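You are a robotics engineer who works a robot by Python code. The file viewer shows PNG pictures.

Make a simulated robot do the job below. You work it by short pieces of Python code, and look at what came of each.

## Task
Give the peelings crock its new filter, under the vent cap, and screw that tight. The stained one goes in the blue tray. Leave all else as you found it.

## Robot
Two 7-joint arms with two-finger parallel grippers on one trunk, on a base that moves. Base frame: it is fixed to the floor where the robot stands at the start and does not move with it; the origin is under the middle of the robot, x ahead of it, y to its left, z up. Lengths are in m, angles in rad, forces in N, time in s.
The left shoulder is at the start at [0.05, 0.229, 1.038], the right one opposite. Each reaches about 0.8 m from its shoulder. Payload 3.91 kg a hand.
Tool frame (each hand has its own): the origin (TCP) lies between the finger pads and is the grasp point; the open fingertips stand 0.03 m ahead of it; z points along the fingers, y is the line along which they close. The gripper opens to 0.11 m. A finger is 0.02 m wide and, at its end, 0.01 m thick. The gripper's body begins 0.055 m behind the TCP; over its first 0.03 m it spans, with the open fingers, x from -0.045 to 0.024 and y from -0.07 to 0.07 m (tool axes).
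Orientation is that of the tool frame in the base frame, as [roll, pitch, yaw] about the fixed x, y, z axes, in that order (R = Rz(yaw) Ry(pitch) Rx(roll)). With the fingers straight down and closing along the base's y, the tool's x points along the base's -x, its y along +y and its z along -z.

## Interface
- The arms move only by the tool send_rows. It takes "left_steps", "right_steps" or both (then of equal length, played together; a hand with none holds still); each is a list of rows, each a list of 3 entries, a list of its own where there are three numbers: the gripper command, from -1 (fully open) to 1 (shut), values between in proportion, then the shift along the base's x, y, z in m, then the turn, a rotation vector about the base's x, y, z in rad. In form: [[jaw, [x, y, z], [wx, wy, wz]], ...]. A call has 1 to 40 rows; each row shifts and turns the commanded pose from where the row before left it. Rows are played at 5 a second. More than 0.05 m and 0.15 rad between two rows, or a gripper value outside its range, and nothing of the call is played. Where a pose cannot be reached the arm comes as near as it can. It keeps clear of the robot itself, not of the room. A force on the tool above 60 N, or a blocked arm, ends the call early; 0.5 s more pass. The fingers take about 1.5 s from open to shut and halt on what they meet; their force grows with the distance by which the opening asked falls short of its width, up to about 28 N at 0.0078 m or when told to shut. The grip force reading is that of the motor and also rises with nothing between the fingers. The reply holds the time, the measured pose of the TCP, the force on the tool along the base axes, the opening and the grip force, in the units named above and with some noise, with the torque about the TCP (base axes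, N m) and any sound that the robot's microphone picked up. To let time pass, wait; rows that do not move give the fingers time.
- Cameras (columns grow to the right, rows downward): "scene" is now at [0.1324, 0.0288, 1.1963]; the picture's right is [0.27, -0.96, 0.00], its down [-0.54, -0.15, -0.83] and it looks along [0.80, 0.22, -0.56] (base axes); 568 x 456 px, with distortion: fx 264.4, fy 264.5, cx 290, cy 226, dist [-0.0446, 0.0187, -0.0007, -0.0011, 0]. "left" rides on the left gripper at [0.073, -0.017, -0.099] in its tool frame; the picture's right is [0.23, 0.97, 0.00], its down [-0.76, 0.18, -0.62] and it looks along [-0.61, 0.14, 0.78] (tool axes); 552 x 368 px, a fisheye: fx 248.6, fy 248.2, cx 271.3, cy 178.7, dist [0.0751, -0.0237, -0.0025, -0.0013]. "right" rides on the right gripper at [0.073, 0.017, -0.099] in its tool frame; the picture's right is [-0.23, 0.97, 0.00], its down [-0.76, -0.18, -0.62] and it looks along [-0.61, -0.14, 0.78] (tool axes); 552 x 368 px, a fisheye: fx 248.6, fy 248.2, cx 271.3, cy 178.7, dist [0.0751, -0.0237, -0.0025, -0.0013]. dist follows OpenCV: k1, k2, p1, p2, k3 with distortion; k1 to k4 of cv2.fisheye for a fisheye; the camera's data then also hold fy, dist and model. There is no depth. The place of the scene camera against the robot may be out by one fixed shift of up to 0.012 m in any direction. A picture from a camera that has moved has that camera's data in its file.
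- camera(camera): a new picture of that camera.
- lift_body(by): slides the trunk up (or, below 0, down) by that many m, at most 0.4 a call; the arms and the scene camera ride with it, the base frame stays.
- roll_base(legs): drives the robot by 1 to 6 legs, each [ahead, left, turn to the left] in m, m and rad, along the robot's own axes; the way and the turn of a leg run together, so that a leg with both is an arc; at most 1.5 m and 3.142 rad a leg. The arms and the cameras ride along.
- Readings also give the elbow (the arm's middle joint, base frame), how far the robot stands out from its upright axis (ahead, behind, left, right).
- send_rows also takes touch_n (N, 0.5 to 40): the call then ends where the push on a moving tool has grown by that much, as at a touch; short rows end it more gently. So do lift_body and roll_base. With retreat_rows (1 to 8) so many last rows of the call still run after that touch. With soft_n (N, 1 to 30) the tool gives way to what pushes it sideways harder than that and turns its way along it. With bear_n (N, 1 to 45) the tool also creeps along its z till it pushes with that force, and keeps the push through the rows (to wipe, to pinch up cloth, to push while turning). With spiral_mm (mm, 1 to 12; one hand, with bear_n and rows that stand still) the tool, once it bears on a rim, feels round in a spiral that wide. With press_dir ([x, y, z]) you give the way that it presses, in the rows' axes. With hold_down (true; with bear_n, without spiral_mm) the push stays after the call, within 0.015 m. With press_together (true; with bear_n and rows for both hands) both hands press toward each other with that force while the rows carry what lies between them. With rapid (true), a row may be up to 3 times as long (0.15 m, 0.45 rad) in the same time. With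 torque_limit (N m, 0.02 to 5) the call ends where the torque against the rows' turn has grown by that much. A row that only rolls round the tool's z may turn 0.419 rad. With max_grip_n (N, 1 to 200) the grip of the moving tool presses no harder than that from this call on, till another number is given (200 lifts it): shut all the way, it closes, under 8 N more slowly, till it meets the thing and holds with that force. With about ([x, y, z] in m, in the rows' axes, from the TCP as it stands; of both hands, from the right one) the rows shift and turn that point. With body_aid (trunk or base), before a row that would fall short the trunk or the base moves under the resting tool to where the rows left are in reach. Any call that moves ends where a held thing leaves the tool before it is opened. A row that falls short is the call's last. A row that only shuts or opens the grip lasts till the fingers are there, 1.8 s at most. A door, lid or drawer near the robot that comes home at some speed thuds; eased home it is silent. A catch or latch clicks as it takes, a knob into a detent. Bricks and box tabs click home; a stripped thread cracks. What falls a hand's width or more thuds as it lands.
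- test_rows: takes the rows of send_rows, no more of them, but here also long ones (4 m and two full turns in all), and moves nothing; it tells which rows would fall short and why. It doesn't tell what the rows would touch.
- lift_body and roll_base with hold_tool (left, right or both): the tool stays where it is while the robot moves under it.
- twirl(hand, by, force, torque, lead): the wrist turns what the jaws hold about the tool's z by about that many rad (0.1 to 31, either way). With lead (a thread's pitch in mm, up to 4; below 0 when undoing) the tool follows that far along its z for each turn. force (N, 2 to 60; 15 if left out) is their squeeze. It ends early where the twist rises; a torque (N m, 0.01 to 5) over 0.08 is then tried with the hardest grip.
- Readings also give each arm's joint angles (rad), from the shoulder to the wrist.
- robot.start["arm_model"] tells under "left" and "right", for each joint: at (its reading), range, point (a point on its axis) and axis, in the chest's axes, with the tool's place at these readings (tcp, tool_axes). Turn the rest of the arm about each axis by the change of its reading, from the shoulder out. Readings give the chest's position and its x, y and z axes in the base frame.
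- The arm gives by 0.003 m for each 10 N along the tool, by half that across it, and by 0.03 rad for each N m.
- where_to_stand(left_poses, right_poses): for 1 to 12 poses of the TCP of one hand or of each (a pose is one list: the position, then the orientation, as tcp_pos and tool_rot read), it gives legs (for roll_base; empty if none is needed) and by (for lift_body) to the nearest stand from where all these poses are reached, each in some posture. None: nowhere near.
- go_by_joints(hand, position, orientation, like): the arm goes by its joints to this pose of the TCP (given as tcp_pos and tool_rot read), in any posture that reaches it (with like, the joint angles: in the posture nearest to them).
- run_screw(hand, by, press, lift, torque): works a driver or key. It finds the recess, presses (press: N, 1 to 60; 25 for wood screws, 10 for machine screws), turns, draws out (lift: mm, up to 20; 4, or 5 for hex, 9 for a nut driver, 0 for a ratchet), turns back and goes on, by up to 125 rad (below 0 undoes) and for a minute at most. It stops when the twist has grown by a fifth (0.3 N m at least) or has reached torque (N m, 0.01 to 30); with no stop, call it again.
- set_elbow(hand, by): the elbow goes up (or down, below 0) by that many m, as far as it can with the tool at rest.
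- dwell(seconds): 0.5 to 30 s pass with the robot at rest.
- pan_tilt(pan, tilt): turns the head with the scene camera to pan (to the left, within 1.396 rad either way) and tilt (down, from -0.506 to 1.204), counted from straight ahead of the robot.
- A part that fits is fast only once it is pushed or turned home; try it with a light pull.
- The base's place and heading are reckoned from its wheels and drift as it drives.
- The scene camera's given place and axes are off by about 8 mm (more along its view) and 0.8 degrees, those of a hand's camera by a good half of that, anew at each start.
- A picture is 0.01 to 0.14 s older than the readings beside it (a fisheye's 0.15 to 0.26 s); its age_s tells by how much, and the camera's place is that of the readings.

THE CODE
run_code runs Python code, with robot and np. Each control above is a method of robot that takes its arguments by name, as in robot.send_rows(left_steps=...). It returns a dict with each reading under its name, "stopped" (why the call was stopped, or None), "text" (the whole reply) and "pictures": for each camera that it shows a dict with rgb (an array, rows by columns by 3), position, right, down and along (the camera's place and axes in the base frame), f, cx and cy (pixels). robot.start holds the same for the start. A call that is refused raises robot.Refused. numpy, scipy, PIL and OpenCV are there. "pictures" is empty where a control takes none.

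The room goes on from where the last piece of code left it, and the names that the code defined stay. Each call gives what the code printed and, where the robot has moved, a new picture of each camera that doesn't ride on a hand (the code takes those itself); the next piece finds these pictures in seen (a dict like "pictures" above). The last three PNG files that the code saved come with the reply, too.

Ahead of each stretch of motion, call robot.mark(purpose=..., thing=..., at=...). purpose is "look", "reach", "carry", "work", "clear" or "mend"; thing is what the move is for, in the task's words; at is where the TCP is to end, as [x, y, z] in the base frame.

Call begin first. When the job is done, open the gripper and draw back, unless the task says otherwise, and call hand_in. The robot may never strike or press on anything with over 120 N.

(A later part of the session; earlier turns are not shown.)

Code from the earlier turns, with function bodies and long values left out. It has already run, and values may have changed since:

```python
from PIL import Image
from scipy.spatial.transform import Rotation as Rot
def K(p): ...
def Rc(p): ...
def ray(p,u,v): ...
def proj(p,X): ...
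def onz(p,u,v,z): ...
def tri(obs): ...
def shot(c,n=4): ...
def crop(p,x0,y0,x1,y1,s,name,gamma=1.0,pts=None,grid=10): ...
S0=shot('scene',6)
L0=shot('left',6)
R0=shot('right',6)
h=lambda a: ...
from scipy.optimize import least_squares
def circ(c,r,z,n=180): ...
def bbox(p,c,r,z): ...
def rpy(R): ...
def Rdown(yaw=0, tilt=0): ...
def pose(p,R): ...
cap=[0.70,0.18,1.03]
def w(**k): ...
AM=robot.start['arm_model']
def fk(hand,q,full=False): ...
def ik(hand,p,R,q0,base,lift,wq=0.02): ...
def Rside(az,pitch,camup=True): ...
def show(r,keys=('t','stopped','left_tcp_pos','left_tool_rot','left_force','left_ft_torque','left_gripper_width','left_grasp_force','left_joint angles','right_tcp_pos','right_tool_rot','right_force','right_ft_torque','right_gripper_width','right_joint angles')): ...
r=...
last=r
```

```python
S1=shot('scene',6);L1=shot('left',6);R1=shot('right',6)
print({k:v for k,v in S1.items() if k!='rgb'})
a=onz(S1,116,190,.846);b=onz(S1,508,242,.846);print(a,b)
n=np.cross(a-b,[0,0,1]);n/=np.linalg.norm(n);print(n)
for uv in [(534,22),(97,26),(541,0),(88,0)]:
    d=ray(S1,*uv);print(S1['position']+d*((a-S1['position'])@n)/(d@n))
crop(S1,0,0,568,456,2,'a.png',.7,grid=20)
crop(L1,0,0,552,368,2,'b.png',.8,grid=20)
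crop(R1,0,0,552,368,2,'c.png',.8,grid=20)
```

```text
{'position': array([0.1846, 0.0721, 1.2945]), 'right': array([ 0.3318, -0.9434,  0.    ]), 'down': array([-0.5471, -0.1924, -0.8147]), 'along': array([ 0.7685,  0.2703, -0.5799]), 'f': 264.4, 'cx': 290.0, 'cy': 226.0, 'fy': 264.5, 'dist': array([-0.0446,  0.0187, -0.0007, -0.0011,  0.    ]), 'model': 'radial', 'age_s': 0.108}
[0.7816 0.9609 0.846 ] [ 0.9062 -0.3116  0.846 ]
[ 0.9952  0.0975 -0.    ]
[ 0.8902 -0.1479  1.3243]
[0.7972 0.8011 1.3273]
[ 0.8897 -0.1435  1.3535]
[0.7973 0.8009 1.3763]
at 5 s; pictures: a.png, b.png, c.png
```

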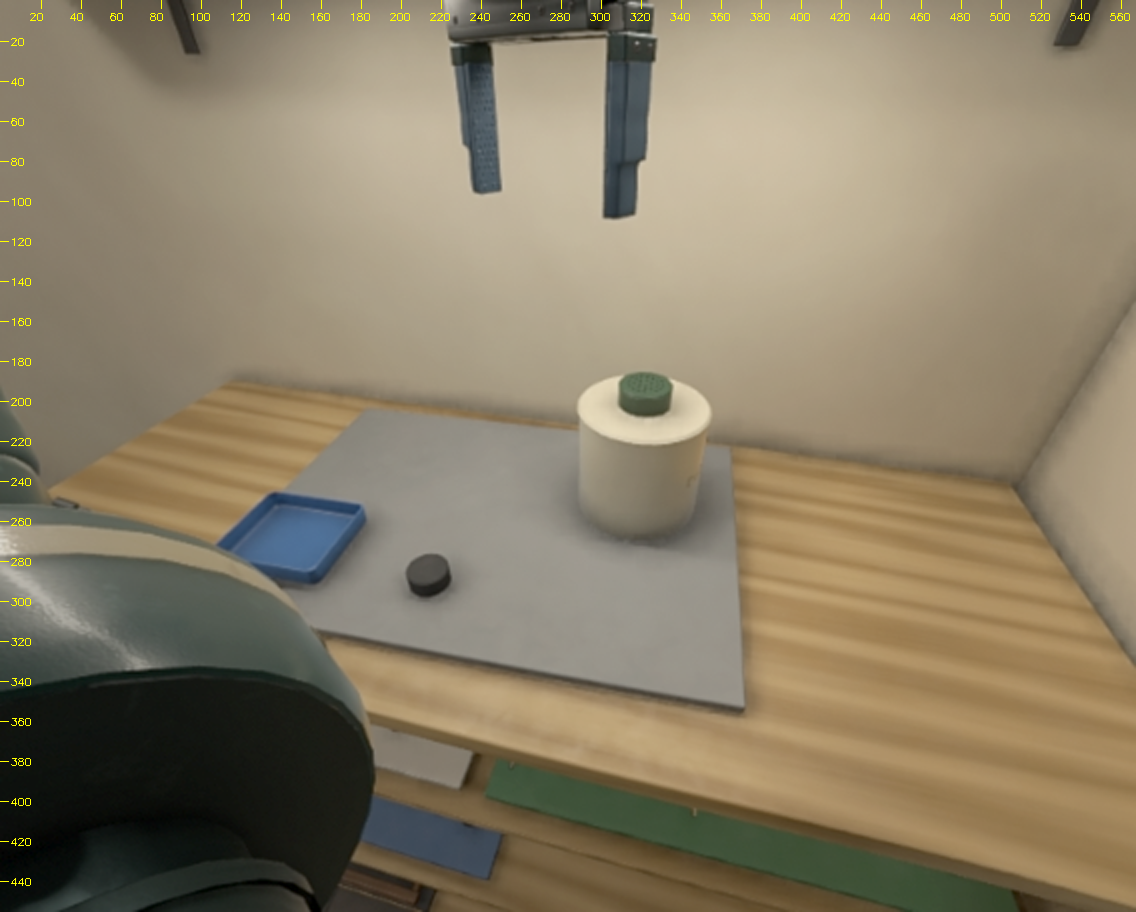

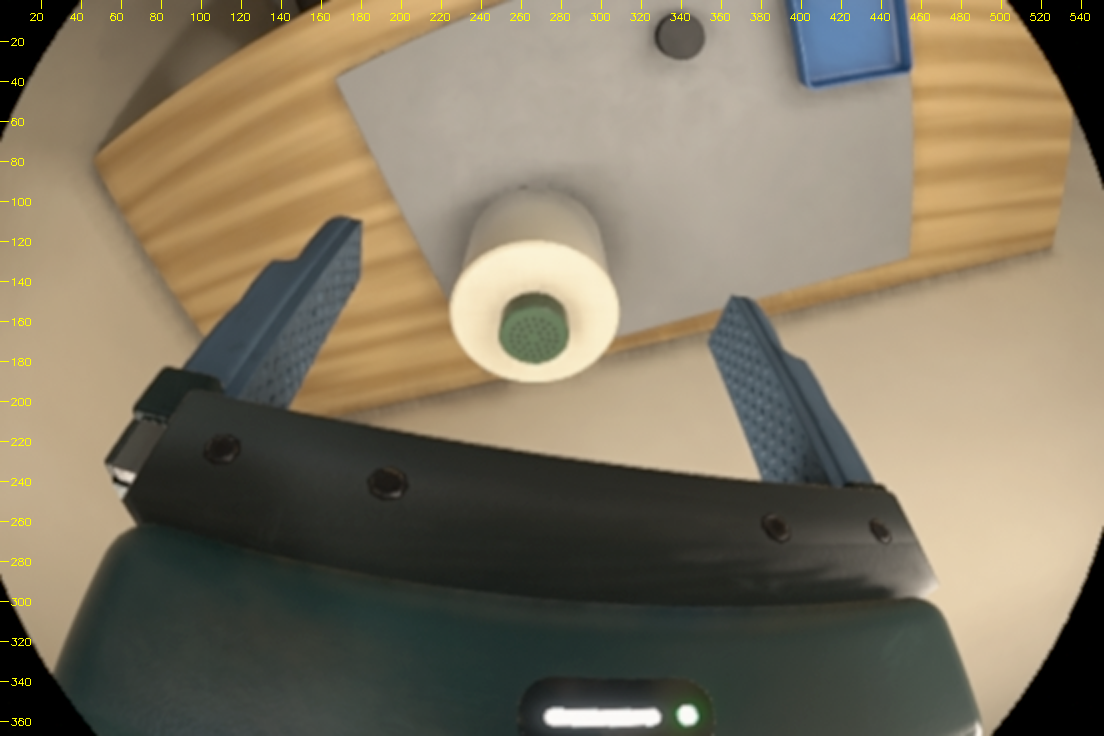

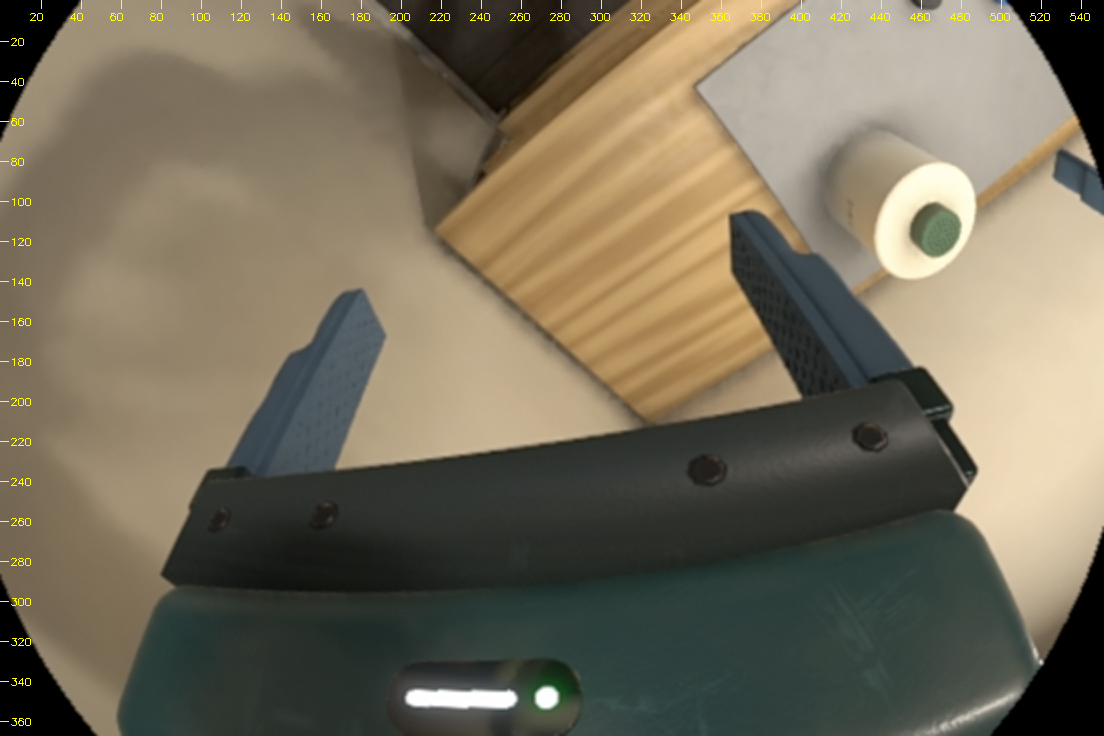

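```python
def T(r,hand): return np.array(r[hand+'_tcp_pos']),Rot.from_euler('xyz',r[hand+'_tool_rot']).as_matrix()
def tips(r,hand,w=None):
    p,R=T(r,hand); w=r[hand+'_gripper_width'] if w is None else w
    return np.array([p+R@np.array([sx*.01,sy*w/2,.03]) for sy in(-1,1) for sx in (1,-1)])
r1=last
ql=proj(L1,tips(r1,'left'));qr=proj(R1,tips(r1,'right'));qs=proj(S1,tips(r1,'left'))
print(ql,qr,qs)
print(tri([(S1,322.5,192),(L1,266.5,165.5),(R1,468.5,114.5)]))
print(tri([(S1,371.5,353),(L1,167.5,38.5),(R1,347,43.5)]))
def multi(lst,name):
    ims=[]
    for a in lst:
        crop(*a[:6],'_t.png',*a[6:]); ims.append(np.array(Image.open('_t.png')))
    import os; os.remove('_t.png')
    H=max(i.shape[0] for i in ims)
    Image.fromarray(np.hstack([np.pad(i,((0,H-i.shape[0]),(0,4),(0,0))) for i in ims])).save(name)
multi([(L1,145,95,195,150,10,.8,ql),(L1,340,135,390,190,10,.8,ql)],'a.png')
multi([(R1,155,130,205,185,10,.8,qr),(R1,350,95,400,150,10,.8,qr)],'b.png')
crop(S1,220,60,330,120,9,'c.png',.7,qs)
```

```text
[[180.5603 110.4263]
 [179.5123 140.2547]
 [361.4527 148.1615]
 [348.8882 173.0404]] [[183.0488 146.7841]
 [195.3395 171.5902]
 [362.2438 109.9742]
 [363.2124 139.5621]] [[302.7847 109.211 ]
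 [313.1909 106.7228]
 [244.8536  98.0383]
 [255.3895  96.2203]]
(array([0.7018, 0.1784, 1.015 ]), [array([-0.5,  0. ]), array([-0.3, -1.2]), array([0.2, 1.1])])
(array([0.4746, 0.0193, 0.8384]), [array([-1.1, -4. ]), array([ 1.1, -2.1]), array([-2.8,  0.6])])
at 5 s; pictures: a.png, b.png, c.png
```

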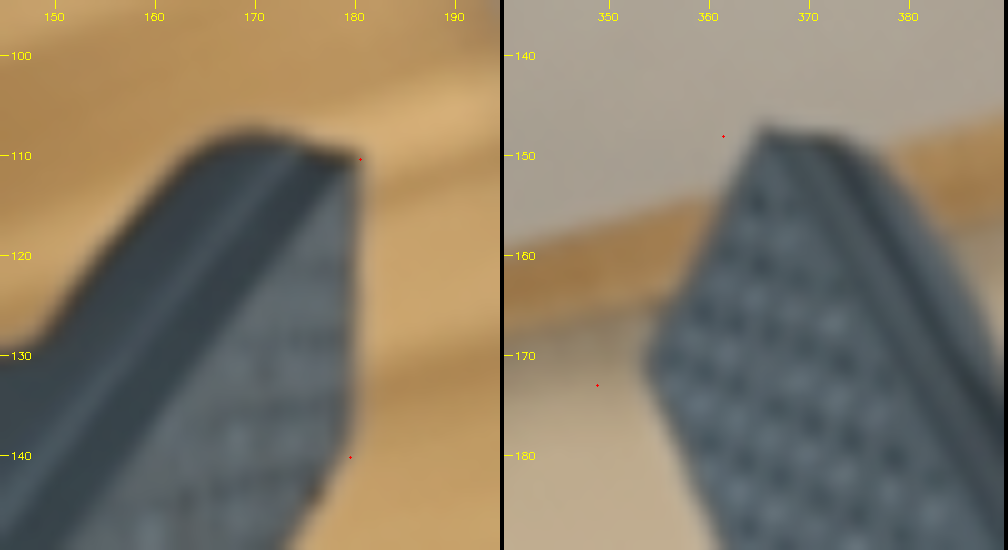

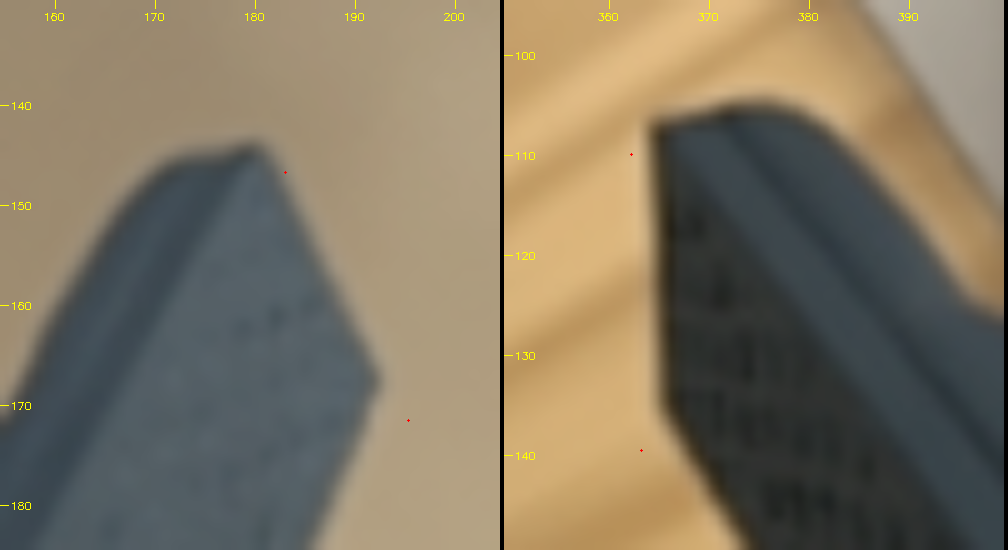

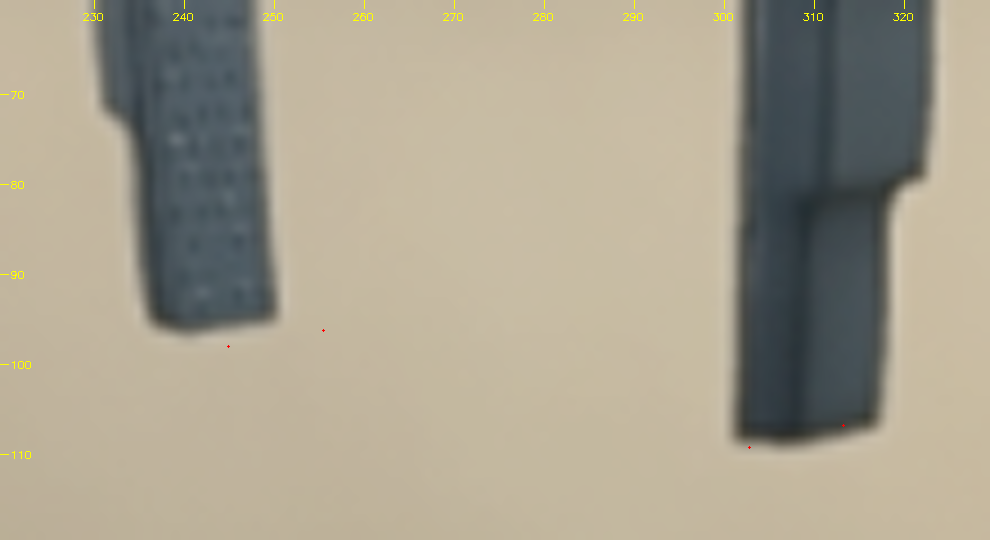

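```python
from scipy.ndimage import map_coordinates, gaussian_filter1d
for p,c,f in [(S0,'scene',0),(L0,'left',0),(R0,'right',0),(S1,'scene',1),(L1,'left',1),(R1,'right',1)]: p['cam']=c;p['fr']=f
G=dict(scene=np.zeros(6),left=np.zeros(6),right=np.zeros(6),odo=np.zeros(3),tip=np.array([.0015,.03,.0098]),
       crock=np.array([.702,.178,.076,.985]),cap=np.array([.03,1.016]),filt=np.array([.50,.354,.021,.87]),m1=np.array([.475,.02]),m2=np.array([.385,.6]),m3=np.array([.78,.66]),zm=np.array([.848]))
G0={k:v.copy() for k,v in G.items()}
SIG=dict(scene=np.r_[[.009]*3,[.007]*3],left=np.r_[[.005]*3,[.003]*3],right=np.r_[[.005]*3,[.003]*3],odo=np.array([.004,.004,.008]),tip=np.array([.002,.0007,.0005]))
def cal(p,g=None):
    g=G if g is None else g
    d=g[p['cam']];R=Rc(p);q=dict(p);pos=p['position']+R@d[3:];R=R@Rot.from_rotvec(d[:3]).as_matrix()
    if p.get('fr',1)==0:
        Z=Rot.from_euler('z',g['odo'][2]).as_matrix();pos=Z@pos+np.r_[g['odo'][:2],0];R=Z@R
    q['position']=pos;q['right'],q['down'],q['along']=R.T;return q
CIR=dict(crock=lambda g:g['crock'],cap=lambda g:np.r_[g['crock'][:2],g['cap']],filt=lambda g:g['filt'])
def edges(p,c,a0=0,a1=360,n=36,L=3,rel=True):
    # angles counted from the direction away from the camera
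    q=cal(p);b=np.arctan2(c[1]-q['position'][1],c[0]-q['position'][0]) if rel else 0
    t=np.radians(np.linspace(a0,a1,n,endpoint=False))+b
    f=lambda t:proj(q,np.stack([c[0]+c[2]*np.cos(t),c[1]+c[2]*np.sin(t),0*t+c[3]],1))
    u=f(t);tg=f(t+.01)-f(t-.01);nm=np.stack([tg[:,1],-tg[:,0]],1);nm/=np.linalg.norm(nm,axis=1)[:,None]
    s=np.arange(-L-1.5,L+1.5,.1);out=[]
    for a,m in zip(u,nm):
        if not(4<a[0]<p['rgb'].shape[1]-4 and 4<a[1]<p['rgb'].shape[0]-4): continue
        xy=a+s[:,None]*m
        v=np.stack([map_coordinates(p['rgb'][...,k].astype(float),[xy[:,1],xy[:,0]],order=1) for k in range(3)],1)
        gr=np.linalg.norm(gaussian_filter1d(v,6,axis=0,order=1),axis=1)[15:-15];i=gr.argmax()
        if 0<i<len(gr)-1 and gr[i]>.5: out.append(xy[i+15])
    return np.array(out)
PT=[(S0,'m1',(345.7,287.3)),(L0,'m1',(90.7,87.2)),(R0,'m1',(308.5,98)),(S1,'m1',(371.5,353)),(L1,'m1',(167.5,38.5)),(R1,'m1',(347.3,43.5)),
    (S0,'m2',(48.2,259.2)),(L0,'m2',(401.7,101.2)),(R0,'m2',(520.2,44.2)),(S0,'m3',(156,177)),(S1,'m3',(182,204.5)),(L1,'m3',(454.5,126.5))]
TP=[(L1,r1,'left',[0,1,2,3],[(180.8,109.6),(179.8,138.5),(365.3,146.9),(353.2,171)]),(R1,r1,'right',[0,1,2,3],[(180.7,143.5),(192.7,167.7),(364,106.8),(365.3,135.7)]),(S1,r1,'left',[0,2,3],[(301.2,108.6),(240.2,96.6),(250.5,95.1)])]
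ED=[]
def cres(q,c,e):
    u=proj(q,circ(c,c[2],c[3],120));d=((e[:,None]-u[None])**2).sum(2).argmin(1)
    tg=u[(d+1)%120]-u[d-1];nm=np.stack([tg[:,1],-tg[:,0]],1);nm/=np.linalg.norm(nm,axis=1)[:,None]
    return ((e-u[d])*nm).sum(1)
def BA(extra=None):
    ks=list(G);ix=np.cumsum([0]+[len(G[k]) for k in ks])
    un=lambda x:{k:x[ix[i]:ix[i+1]] for i,k in enumerate(ks)}
    def res(x,v=False):
        g=un(x);o=[(g[k]-G0[k])/SIG[k] for k in SIG]
        for p,k,uv in PT: o.append((proj(cal(p,g),np.r_[g[k],g['zm']])[0]-uv)/.8)
        for p,r,hd,ii,uv in TP:
            P_,R=T(r,hd);w=r[hd+'_gripper_width']/2+g['tip'][0]
            X=np.array([P_+R@np.array([sx*g['tip'][2],sy*w,g['tip'][1]]) for sy in(-1,1) for sx in (1,-1)])[ii]
            o.append((proj(cal(p,g),X)-uv).ravel()/.7)
        for p,k,e in ED: o.append(cres(cal(p,g),CIR[k](g),e)/(.4*np.sqrt(len(e)/5)))
        if extra: o+=extra(g)
        if v: print([round(float(np.sqrt(np.mean(a**2))),2) for a in o])
        return np.concatenate(o)
    s=least_squares(res,np.concatenate([G[k] for k in ks]),x_scale=.003,loss='soft_l1',f_scale=1.5)
    G.update(un(s.x));res(s.x,True);sd=un(np.sqrt(np.diag(np.linalg.pinv(s.jac.T@s.jac))))
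    for k in ks: print(k,G[k],'+-',sd[k])
def ex(g):
    o=[(proj(cal(p,g),np.r_[g['crock'][:2],g['cap'][1]])[0]-uv) for p,uv in [(S0,(293,143)),(S1,(322.5,192)),(L1,(266.5,165.5)),(R1,(468.5,114.5))]]
    o+=[(proj(cal(p,g),g['filt'][[0,1,3]])[0]-uv) for p,uv in [(S0,(184.3,236.8)),(L0,(257.5,131.5)),(R0,(451.7,93.2))]]
    return o
BA(ex)
for p in (S0,S1,L1,R1):
    ED.append((p,'crock',edges(p,CIR['crock'](G))));ED.append((p,'cap',edges(p,CIR['cap'](G),L=2)))
for p in (S0,S1,L0,R0,L1): ED.append((p,'filt',edges(p,G['filt'],-90,90,18,L=2)))
BA()
def ov(p,ks): return np.vstack([proj(cal(p),circ(c,c[2],c[3],48)) for c in [CIR[k](G) if isinstance(k,str) else k for k in ks]])
multi([(L1,215,105,320,200,7,1,ov(L1,['crock','cap'])),(S1,280,175,365,275,7,1,ov(S1,['crock','cap']))],'a.png')
```

```text
[1.06, 0.73, 0.62, 0.35, 0.13, 0.34, 0.3, 0.98, 0.55, 0.23, 0.5, 0.06, 0.22, 0.44, 0.17, 0.3, 0.1, 0.1, 0.28, 0.31, 0.11, 0.46, 0.31, 0.96, 0.05, 0.12, 0.21]
code9:52: RuntimeWarning: invalid value encountered in sqrt
  G.update(un(s.x));res(s.x,True);sd=un(np.sqrt(np.diag(np.linalg.pinv(s.jac.T@s.jac))))
scene [ 0.0023 -0.0034 -0.0004  0.0047 -0.0052  0.0164] +- [0.0046 0.0046 0.003  0.0018 0.0024 0.002 ]
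left [ 0.0035 -0.0013  0.0073 -0.0015  0.0015 -0.0004] +- [0.0046 0.0038 0.0028 0.0007 0.0009 0.0015]
right [-0.0056 -0.0011 -0.0042  0.0006  0.0014 -0.0001] +- [0.0042 0.0031 0.0025 0.0006 0.0008 0.0015]
odo [-0.001  -0.0021  0.0009] +- [0.0016 0.0023 0.0038]
tip [0.0015 0.0301 0.0097] +- [0.0006 0.0007 0.0002]
crock [ 0.7     0.1767 -0.0991  1.0087] +- [0.0031 0.0015 0.        nan]
cap [0.0551 1.0197] +- [0.     0.0027]
filt [0.5006 0.3488 0.111  0.8755] +- [0.0031 0.0023    nan 0.0036]
m1 [0.475  0.0216] +- [0.0023 0.0016]
m2 [0.388 0.59 ] +- [0.003  0.0038]
m3 [0.7808 0.6517] +- [0.0044 0.0051]
zm [0.852] +- [0.0031]
Traceback (most recent call last):
  File "code9", line 62, in <module>
    BA()
    ~~^^
  File "code9", line 51, in BA
    s=least_squares(res,np.concatenate([G[k] for k in ks]),x_scale=.003,loss='soft_l1',f_scale=1.5)
  File "code9", line 47, in res
    for p,k,e in ED: o.append(cres(cal(p,g),CIR[k](g),e)/(.4*np.sqrt(len(e)/5)))
                              ~~~~^^^^^^^^^^^^^^^^^^^^^^
  File "code9", line 34, in cres
    u=proj(q,circ(c,c[2],c[3],120));d=((e[:,None]-u[None])**2).sum(2).argmin(1)
                                        ~~~~~~~~~^~~~~~~~
ValueError: operands could not be broadcast together with shapes (0,1) (1,120,2)
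at 5 s; pictures: none, as the robot has not moved
```

```python
G['crock'][2:]=[.075,.988];G['cap'][0]=.03;G['filt'][2]=.021
ED=[]
for p in (S0,S1,L1,R1):
    ED.append((p,'crock',edges(p,CIR['crock'](G))));ED.append((p,'cap',edges(p,CIR['cap'](G),L=2)))
for p in (S0,S1,L0,R0,L1): ED.append((p,'filt',edges(p,G['filt'],-90,90,18,L=2)))
print([len(e[2]) for e in ED])
BA(ex)
def ov(p,ks): return np.vstack([proj(cal(p),circ(c,c[2],c[3],48)) for c in [CIR[k](G) if isinstance(k,str) else k for k in ks]])
multi([(L1,215,105,320,200,7,1,ov(L1,['crock','cap'])),(S1,280,175,365,275,7,1,ov(S1,['crock','cap']))],'a.png')
```

```text
[35, 34, 26, 34, 20, 25, 26, 28, 18, 18, 18, 18, 11]
[1.07, 1.06, 0.63, 0.2, 0.17, 0.32, 0.58, 0.89, 0.61, 0.08, 0.49, 0.27, 0.33, 0.37, 0.86, 0.37, 0.33, 0.33, 0.22, 0.28, 0.64, 0.42, 0.31, 0.51, 0.31, 0.75, 1.66, 0.78, 0.15, 0.11, 0.21, 0.27, 0.35, 0.29, 0.15, 0.97, 1.65, 0.24, 0.34, 0.55]
scene [-0.0007 -0.0036 -0.0001  0.0049 -0.0065  0.0162] +- [0.0036 0.0038 0.0021 0.0016 0.0018 0.0012]
left [ 0.0108 -0.0028  0.0049 -0.0011  0.0025 -0.0001] +- [0.0041 0.0036 0.0023 0.0007 0.0008 0.0012]
right [-0.0028 -0.0011 -0.0063  0.0006  0.0018  0.0002] +- [0.0035 0.0021 0.0021 0.0004 0.0007 0.0013]
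odo [-0.0003  0.0002 -0.0027] +- [0.0012 0.0017 0.0029]
tip [0.0014 0.0301 0.0097] +- [0.0004 0.0007 0.0002]
crock [0.7005 0.1769 0.0734 0.9935] +- [0.0019 0.0009 0.0004 0.0015]
cap [0.03   1.0202] +- [0.0003 0.0014]
filt [0.5007 0.3484 0.0216 0.8773] +- [0.0016 0.0011 0.0004 0.0018]
m1 [0.4731 0.0219] +- [0.002  0.0012]
m2 [0.3884 0.5871] +- [0.0021 0.0031]
m3 [0.7754 0.6464] +- [0.004  0.0044]
zm [0.8545] +- [0.0026]
at 5 s; pictures: a.png
```

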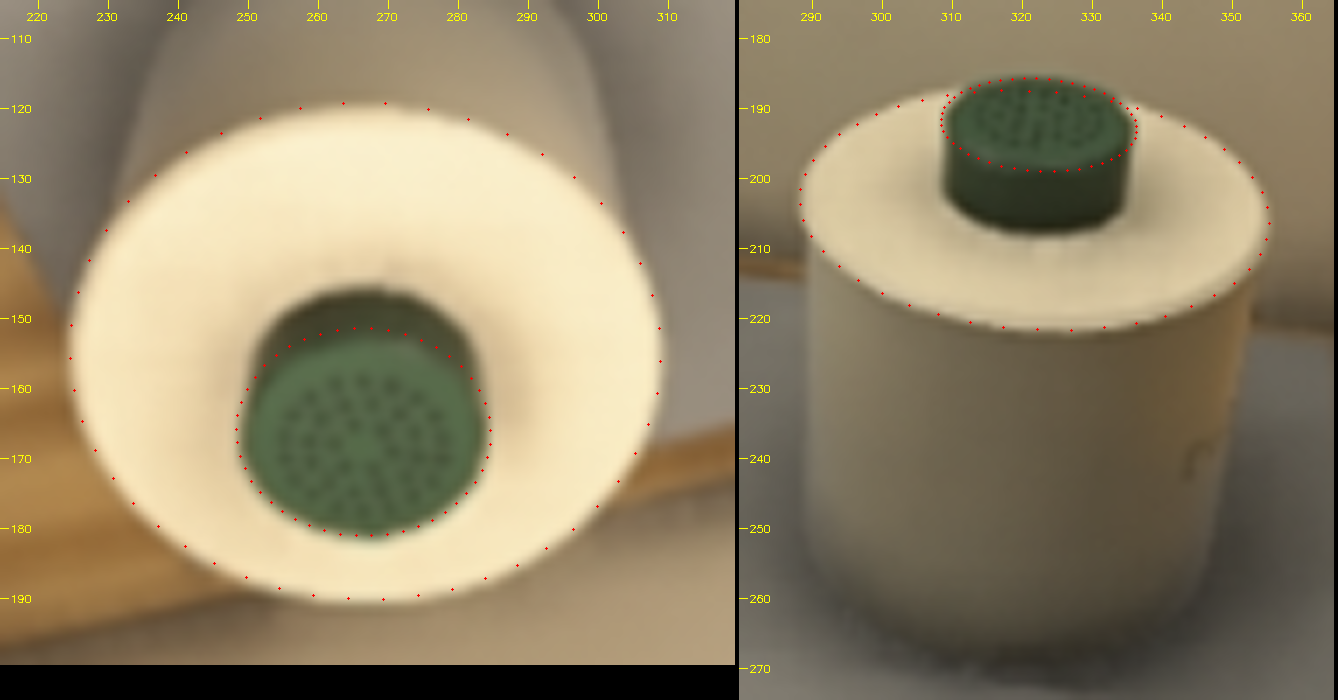

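```python
from scipy.spatial.transform import Slerp
def jaw(w): return float(np.clip(1-2*w/.11,-1,1))
def ease(n,a=.25):
    t=(np.arange(n)+.5)/n; v=np.minimum(1,np.minimum(t,1-t)/a); v=np.sin(v*np.pi/2); return np.r_[0,np.cumsum(v)]/v.sum()
def rows(ps,Rs,js):
    if np.isscalar(js): js=[js]*len(ps)
    return [[float(js[i+1]),[float(a) for a in ps[i+1]-ps[i]],[float(a) for a in Rot.from_matrix(Rs[i+1]@Rs[i].T).as_rotvec()]] for i in range(len(ps)-1)]
def bez(cp,s):
    from math import comb
    cp=np.array(cp,float);n=len(cp)-1;t=np.linspace(0,1,400)
    B=sum(comb(n,i)*(t**i*(1-t)**(n-i))[:,None]*cp[i] for i in range(n+1))
    L=np.r_[0,np.cumsum(np.linalg.norm(np.diff(B,axis=0),axis=1))];L=L/max(L[-1],1e-9)
    return np.stack([np.interp(s,L,B[:,k]) for k in range(3)],1)
def now(): return robot.camera(camera='scene')
def yawof(r):
    R=T(r,'left')[1];y=np.arctan2(-R[1,0],-R[0,0]);g=r['left_joint angles'][6]-.6
    return y+2*np.pi*np.round((g-y)/(2*np.pi))
def lpath(r,cps,yaw,n,j0,j1=None):
    p,R=T(r,'left');s=ease(n);y0=yawof(r);e=Rot.from_matrix(R@Rdown(y0).T).as_rotvec()
    Rs=[Rot.from_rotvec(e*(1-a)).as_matrix()@Rdown(y0+(yaw-y0)*a) for a in s]
    return rows(bez([p]+list(cps),s),Rs,j0+((j0 if j1 is None else j1)-j0)*s)
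def mx(rw): return max(np.linalg.norm(a[1]) for a in rw),max(np.linalg.norm(a[2]) for a in rw)
r=now();print(r.keys())
base=(.0591,.0487,-.4125);C=G['crock'][:2].copy()
AZ,PI=1.0,.30;RS=Rside(AZ,PI)
def rpos(zc,d=.048): return np.r_[C-d*np.array([np.cos(AZ),np.sin(AZ)]),zc]-RS@np.array([-.01,0,.03])
q0=np.array(last['right_joint angles'])
q1,e,el=ik('right',rpos(1.01,.051),RS,[1.6,-.2,-1.8,.9,-.3,.3,-1.3],base,.1);print(q1,e,el)
n=30;s=ease(n,.2);Rb=Rot.from_euler('z',base[2]).as_matrix();cb=np.array(last['chest position'])
ps=[];Rs=[]
for a in s:
    P_,RR=fk('right',q0+(q1-q0)*a);ps.append(Rb@P_+cb);Rs.append(Rb@RR)
ps=np.array(ps);print(ps[::3])
p,R=T(last,'right')
ps=bez([p,(p+rpos(1.01,.051))/2+[0,-.03,0],rpos(1.01,.051)],s)
e0=Rot.from_matrix(R@Rs[0].T).as_rotvec();e1=Rot.from_matrix(RS@Rs[-1].T).as_rotvec()
Rs=[Rot.from_rotvec(e0*(1-a)+e1*a).as_matrix()@x for a,x in zip(s,Rs)]
RR_=rows(ps,Rs,-1+(jaw(.076)+1)*s)
LL_=lpath(last,[[.58,.21,1.13],[C[0],C[1],1.12],[C[0],C[1],1.07]],-3.3,n,-1,jaw(.076))
print(mx(RR_),mx(LL_))
print(robot.test_rows(left_steps=LL_,right_steps=RR_)['text'])
```

```text
dict_keys(['stopped', 'text', 'taken', 'pictures'])
[ 1.5776 -0.2396 -1.8107  0.8863 -0.256   0.3158 -1.228 ] 3.021666922182476e-05 [ 0.3218 -0.2153  1.1357]
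[[ 0.3704 -0.1155  1.3483]
 [ 0.3895 -0.1034  1.3336]
 [ 0.4324 -0.0728  1.2987]
 [ 0.4751 -0.0382  1.2613]
 [ 0.5138 -0.0045  1.2255]
 [ 0.5491  0.0268  1.1906]
 [ 0.5812  0.0545  1.1558]
 [ 0.61    0.0777  1.1199]
 [ 0.6349  0.096   1.0818]
 [ 0.653   0.1083  1.0447]
 [ 0.6591  0.1123  1.0285]]
(np.float64(0.01902216843447023), np.float64(0.08924312841201767)) (np.float64(0.010373268150004842), np.float64(0.11753305843401281))
every row is in reach
at 5 s; pictures: scene
```

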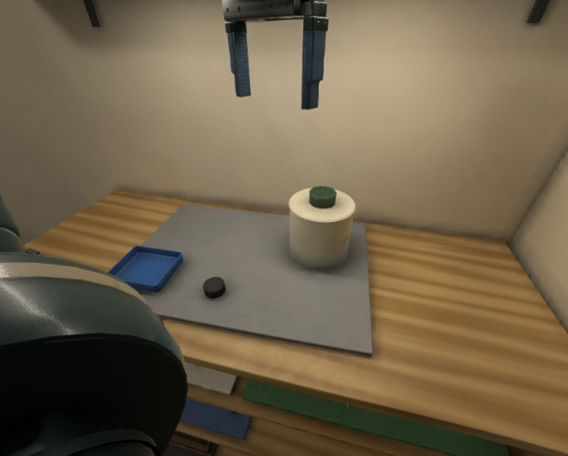

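```python
robot.mark(purpose='reach',thing='vent cap (left hand) and shoulder of the peelings crock (right hand)',at=[float(C[0]),float(C[1]),1.07])
last=robot.send_rows(left_steps=LL_,right_steps=RR_);show(last)
def shots(n=5):
    o=[]
    for c in ('scene','left','right'):
        p=shot(c,n);p['cam']=c;p['fr']=1;o.append(p)
    return o
S2,L2,R2=shots();r2=last
crop(L2,0,0,552,368,2,'a.png',.9,ov(L2,['crock','cap']),grid=20)
crop(R2,0,0,552,368,2,'b.png',.9,ov(R2,['crock','cap']),grid=20)
```

```text
t: 11.4
left_tcp_pos: [0.7014, 0.1766, 1.0674]
left_tool_rot: [3.138, 0.002, -0.157]
left_force: [-0.6, -1.8, -0.6]
left_ft_torque: [0.01, 0.0, 0.04]
left_gripper_width: 0.0773
left_grasp_force: 0.1
left_joint angles: [-0.969, 2.346, 0.925, 1.211, 2.021, -1.548, -2.613]
left_elbow: [0.4582, 0.3564, 1.2591]
right_tcp_pos: [0.6587, 0.113, 1.0303]
right_tool_rot: [-3.14, -1.27, 1.002]
right_force: [0.0, 0.4, 0.2]
right_ft_torque: [0.0, 0.0, -0.04]
right_gripper_width: 0.0769
right_grasp_force: 0.0
right_joint angles: [1.576, -0.246, -1.803, 0.869, -0.269, 0.33, -1.22]
right_elbow: [0.3205, -0.2117, 1.1338]
left joints allow a turn about the tool's z of: [0.349, -5.76]
right joints allow a turn about the tool's z of: [4.887, -2.269]
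trunk travel left (down, up): [-0.358, 0.145]
robot x, y, heading: [0.0543, 0.0496, -0.413]
stands out: [0.632, 0.295, 0.51, 0.295]
chest position: [0.0591, 0.0487, 1.1382]
chest axes: [[0.9162, -0.4008, 0.0], [0.4008, 0.9162, 0.0001], [0.0, -0.0001, 1.0]]
head pan, tilt: [0.75, 0.618]
at 11 s; pictures: scene, a.png, b.png
```

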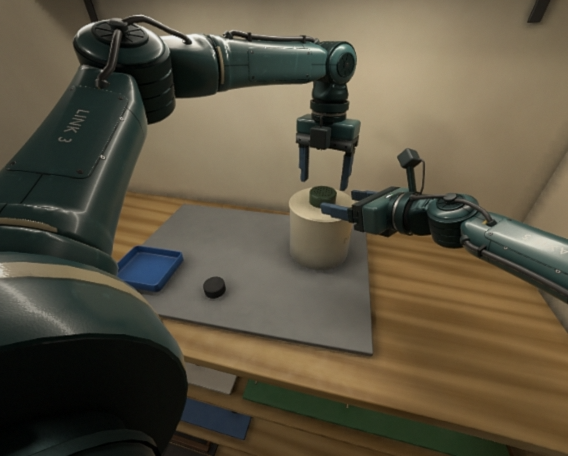

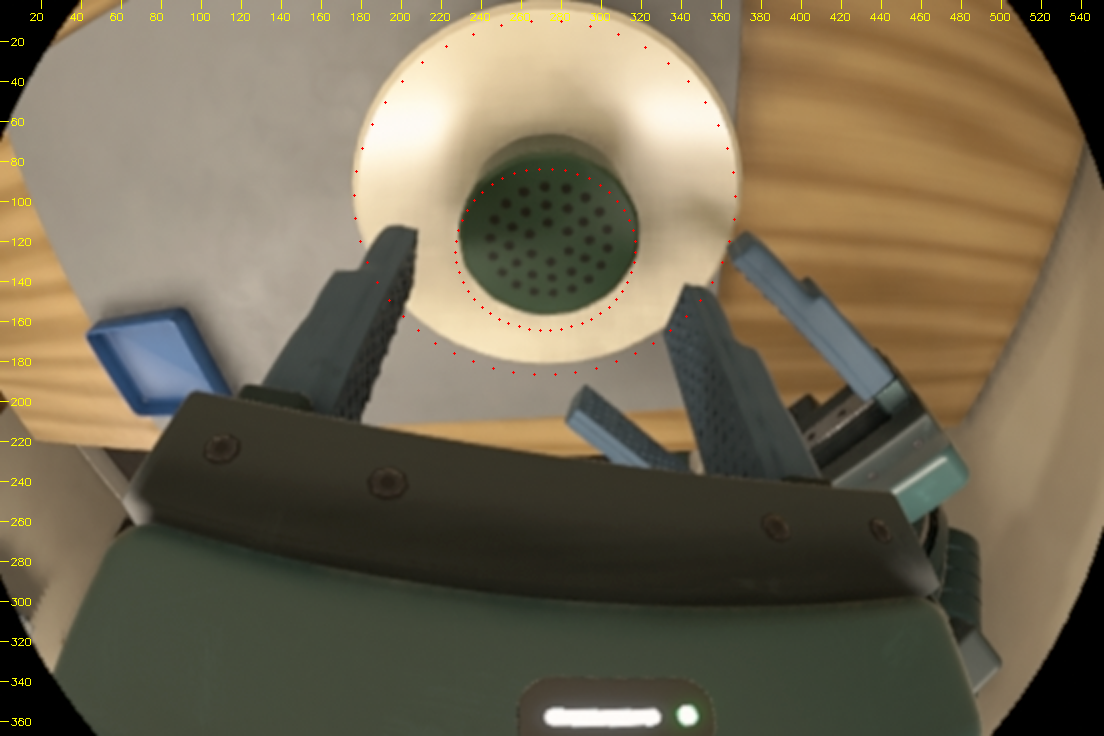

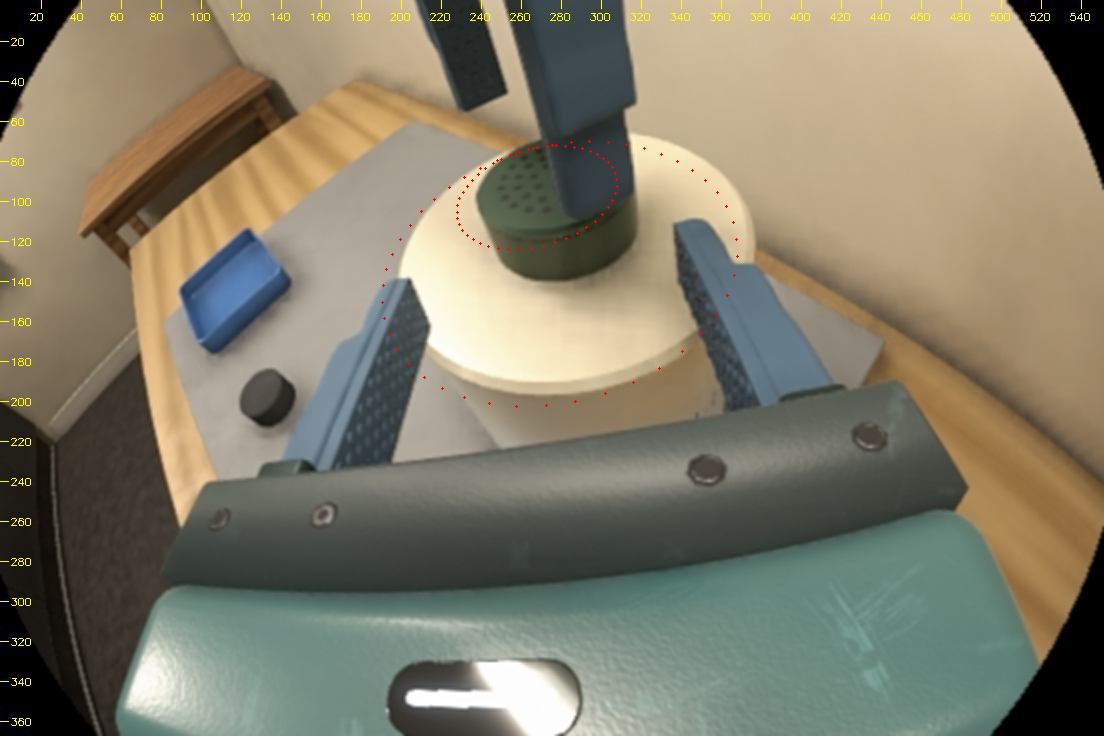

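```python
ql=proj(cal(L2),np.vstack([tips(r2,'left',.0773+.003),tips(r2,'right',.0769+.003)]));qr=proj(cal(R2),np.vstack([tips(r2,'left',.0773+.003),tips(r2,'right',.0769+.003)]))
print(tri([(cal(L2),273.5,119),(cal(R2),276,91.5)]))
print(onz(cal(L2),273.5,119,1.02),onz(cal(R2),276,91.5,1.02))
c1=np.array([.7075,.1765,.074,.992]);c2=np.array([.7075,.1765,.03,1.018])
E2=[(L2,'crock',np.vstack([edges(L2,c1,-35,40,10,L=6),edges(L2,c1,75,290,26,L=6)])),(L2,'cap',edges(L2,c2,-90,90,24,L=5)),
    (R2,'crock',np.vstack([edges(R2,c1,30,100,10,L=6),edges(R2,c1,-100,-45,10,L=6),edges(R2,c1,140,220,10,L=6)])),(R2,'cap',edges(R2,c2,10,100,12,L=5))]
multi([(L2,160,0,400,230,4,1,np.vstack([E2[0][2],E2[1][2],ql]))],'a.png')
multi([(R2,180,30,400,220,5,1,np.vstack([E2[2][2],E2[3][2],qr]))],'b.png')
crop(S2,280,150,380,275,8,'c.png',.8,proj(cal(S2),np.vstack([tips(r2,'left',.08),tips(r2,'right',.08)])))
```

```text
(array([0.7074, 0.1762, 1.0201]), [array([ 0.7, -0.8]), array([-0.9, -0.1])])
[0.7068 0.1766 1.02  ] [0.7079 0.1756 1.02  ]
at 11 s; pictures: a.png, b.png, c.png
```

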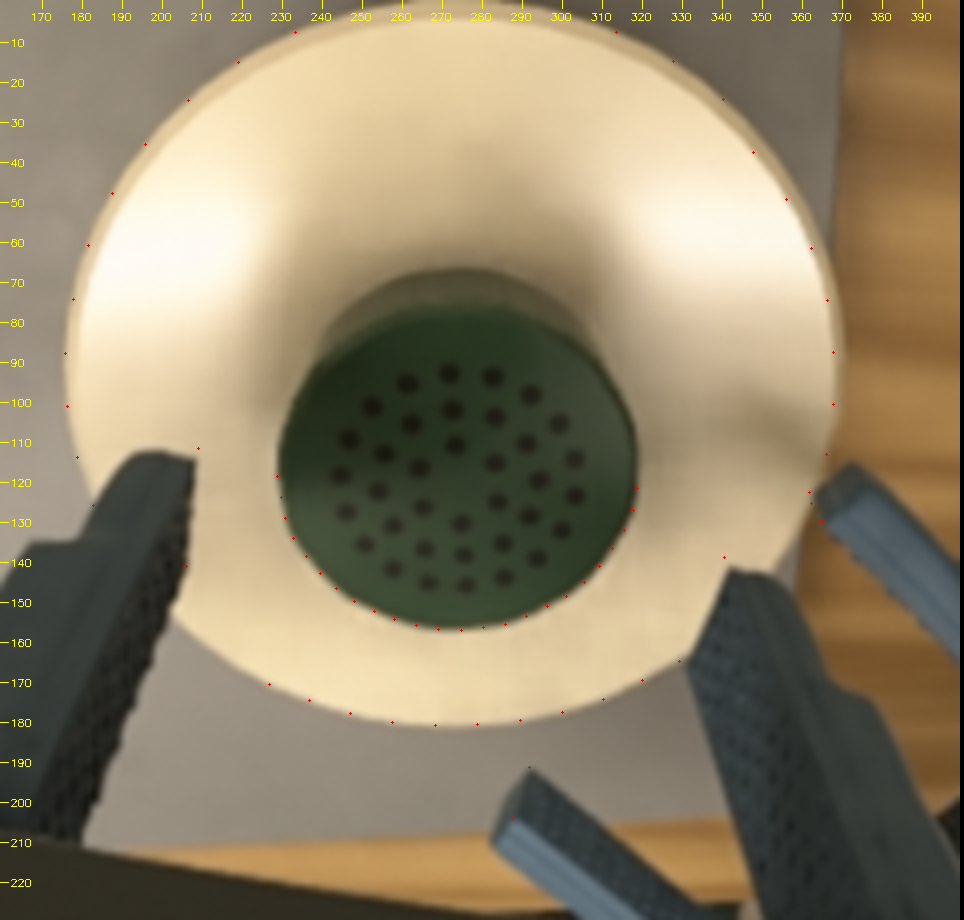

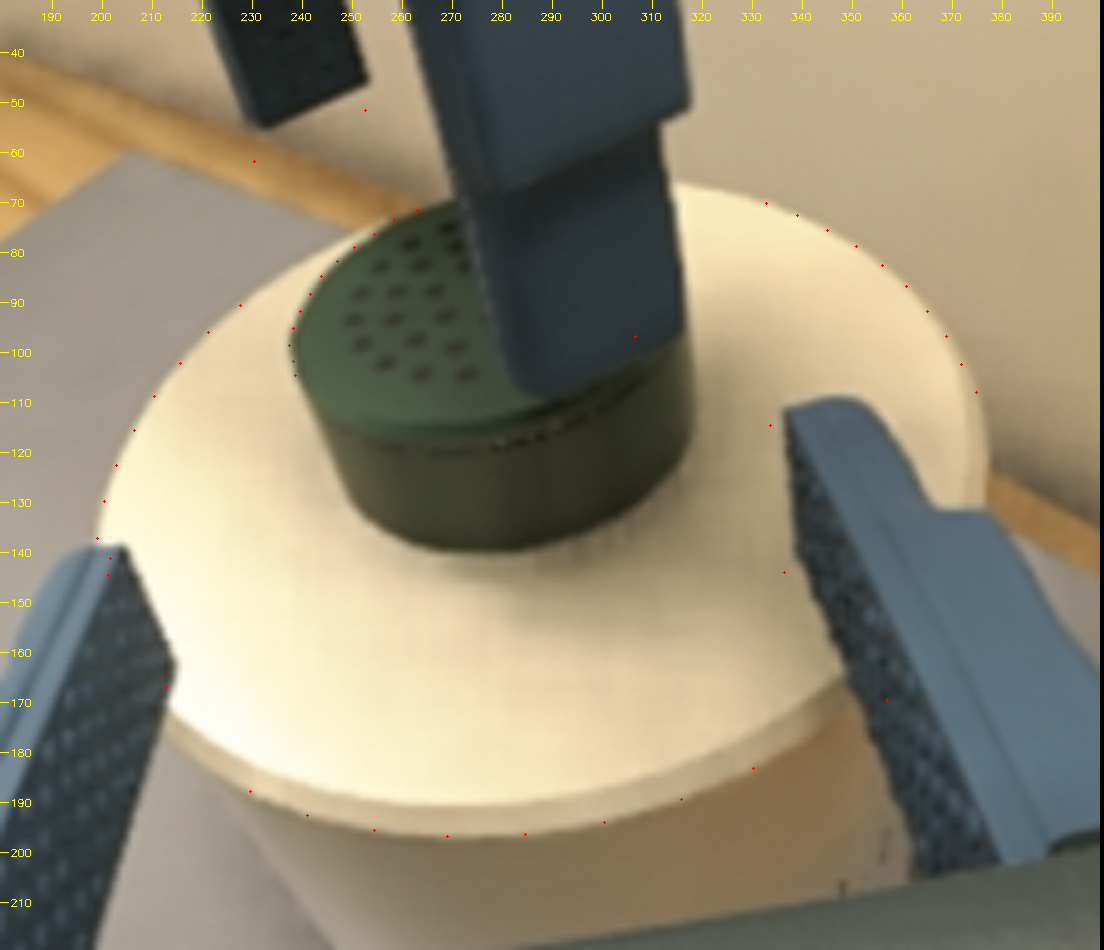

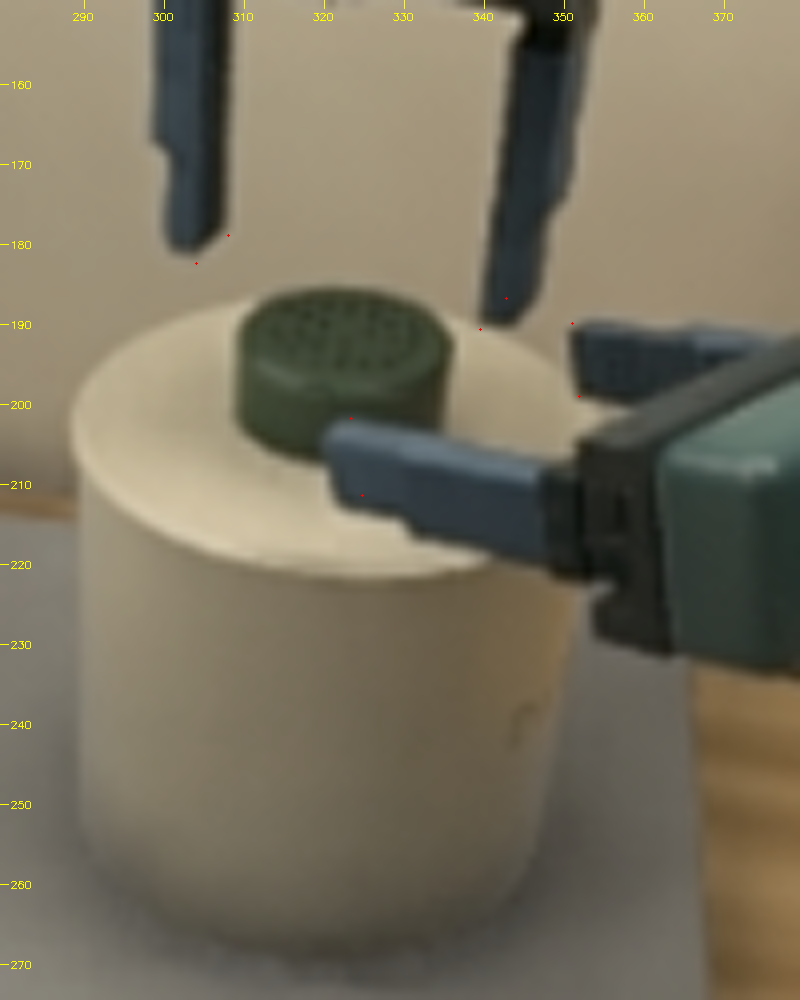

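```python
for hd,lst in (('left',[(L0,robot.start),(L1,r1),(L2,r2)]),('right',[(R0,robot.start),(R1,r1),(R2,r2)])):
    for p,r in lst:
        P_,R=T(r,hd);print(hd,R.T@(p['position']-P_),(R.T@Rc(p)).T.ravel())
        Pf,Rf=fk(hd,r[hd+'_joint angles']);A=np.array(r['chest axes']).T;print('   fk-read',A@Pf+r['chest position']-P_)
for i in range(3): print(robot.camera(camera='left')['pictures']['left']['position'])
```

```text
left [ 0.0722 -0.0171 -0.1006] [ 0.2286  0.9735  0.0007 -0.7621  0.1794 -0.6219 -0.6056  0.1416  0.783 ]
   fk-read [-0.0007  0.0004  0.0012]
left [ 0.0728 -0.017  -0.098 ] [ 0.2279  0.9737  0.0006 -0.7618  0.1787 -0.6227 -0.6065  0.1414  0.7825]
   fk-read [ 0.0013 -0.0001 -0.001 ]
left [ 0.0726 -0.0166 -0.1007] [ 0.2276  0.9737  0.001  -0.7622  0.1789 -0.6221 -0.606   0.1409  0.7828]
   fk-read [ 0.0013 -0.0009  0.0021]
right [ 0.0725  0.0171 -0.0986] [-0.2284  0.9736 -0.0015 -0.7623 -0.1798 -0.6218 -0.6055 -0.1408  0.7833]
   fk-read [-0.0013 -0.0004  0.0003]
right [ 0.0731  0.0164 -0.0995] [-0.2257  0.9742  0.0013 -0.7622 -0.1758 -0.623  -0.6067 -0.1414  0.7823]
   fk-read [0.001  0.0002 0.0014]
right [ 0.0746  0.0185 -0.0985] [-0.2259  0.9742  0.0009 -0.7626 -0.1763 -0.6225 -0.6062 -0.1413  0.7827]
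   fk-read [ 0.0022 -0.0004 -0.0003]
[0.776  0.182  1.1679]
[0.776  0.182  1.1679]
[0.776  0.182  1.1679]
at 11 s; pictures: none, as the robot has not moved
```

```python
def orth(M): u,s_,v=np.linalg.svd(M);return u@v
MT=dict(left=(np.array([.073,-.0171,-.099]),orth(np.array([[.228,.9737,0],[-.762,.1785,-.6225],[-.6061,.1419,.7827]]).T)),
        right=(np.array([.073,.0171,-.099]),orth(np.array([[-.228,.9737,0],[-.762,-.1785,-.6225],[-.6061,-.1419,.7827]]).T)))
def Tc(p,hd=None):
    t,M=MT[hd or p['cam']];R=orth(Rc(p))@M.T;return p['position']-R@t,R
def fix(r,L=None,R_=None):
    r=dict(r)
    for hd,p in(('left',L),('right',R_)):
        if p is None: p=robot.camera(camera=hd)['pictures'][hd]
        P_,R=Tc(p,hd);r[hd+'_tcp_pos']=P_;r[hd+'_tool_rot']=rpy(R)
    return r
r0=fix(robot.start,L0,R0);r1=fix(r1,L1,R1);r2=fix(r2,L2,R2);last=r2
for r in (r0,r1,r2):
    for hd in('left','right'):
        Pf,Rf=fk(hd,r[hd+'_joint angles']);A=np.array(r['chest axes']).T;print(hd,r[hd+'_tcp_pos'],A@Pf+r['chest position']-r[hd+'_tcp_pos'])
TP=[(a[0],r1,*a[2:]) for a in TP[:3]]
TP+=[(L2,r2,'left',[0,1,2,3],[(208.3,114),(206.3,143),(341.8,141),(331,165.5)]),(L2,r2,'right',[0,2,3],[(283,209.5),(363.3,123.5),(372.5,115)][:0] or [(283,209.5),(363.3,123.5),(372.5,115)]),
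     (R2,r2,'right',[0,1,2,3],[(204.7,138.5),(215.3,163),(336,111.3),(338.5,140.5)]),(S2,r2,'right',[2,3],[(350.6,190.2),(351.6,199.2)])]
del TP[4]
print(proj(cal(R2),tips(r2,'left',.08)),proj(cal(L2),tips(r2,'right',.08)),proj(cal(S2),tips(r2,'right',.08)),proj(cal(S2),tips(r2,'left',.08)))
```

```text
left [0.3765 0.347  1.1558] [-0.0014  0.0005 -0.0003]
right [ 0.3513 -0.0256  1.2476] [-0.0018 -0.0005  0.0008]
left [0.5419 0.2166 1.2546] [ 0.001 -0.    -0.   ]
right [ 0.3691 -0.1162  1.3474] [0.0013 0.0007 0.0009]
left [0.701  0.1763 1.0691] [ 0.0017 -0.0007  0.0004]
right [0.6605 0.113  1.0316] [ 0.0004 -0.0004 -0.0016]
[[251.9595  50.0908]
 [229.5504  60.2568]
 [305.9756  94.9701]
 [275.8807 109.7228]] [[287.9206 203.646 ]
 [292.2431 190.7673]
 [366.1762 128.5836]
 [363.0016 121.0357]] [[323.6826 200.8405]
 [325.0991 210.4715]
 [351.2251 188.9618]
 [352.1881 198.0358]] [[308.1662 178.2702]
 [304.1626 181.8086]
 [342.9795 186.1606]
 [339.6975 190.1117]]
at 11 s; pictures: none, as the robot has not moved
```

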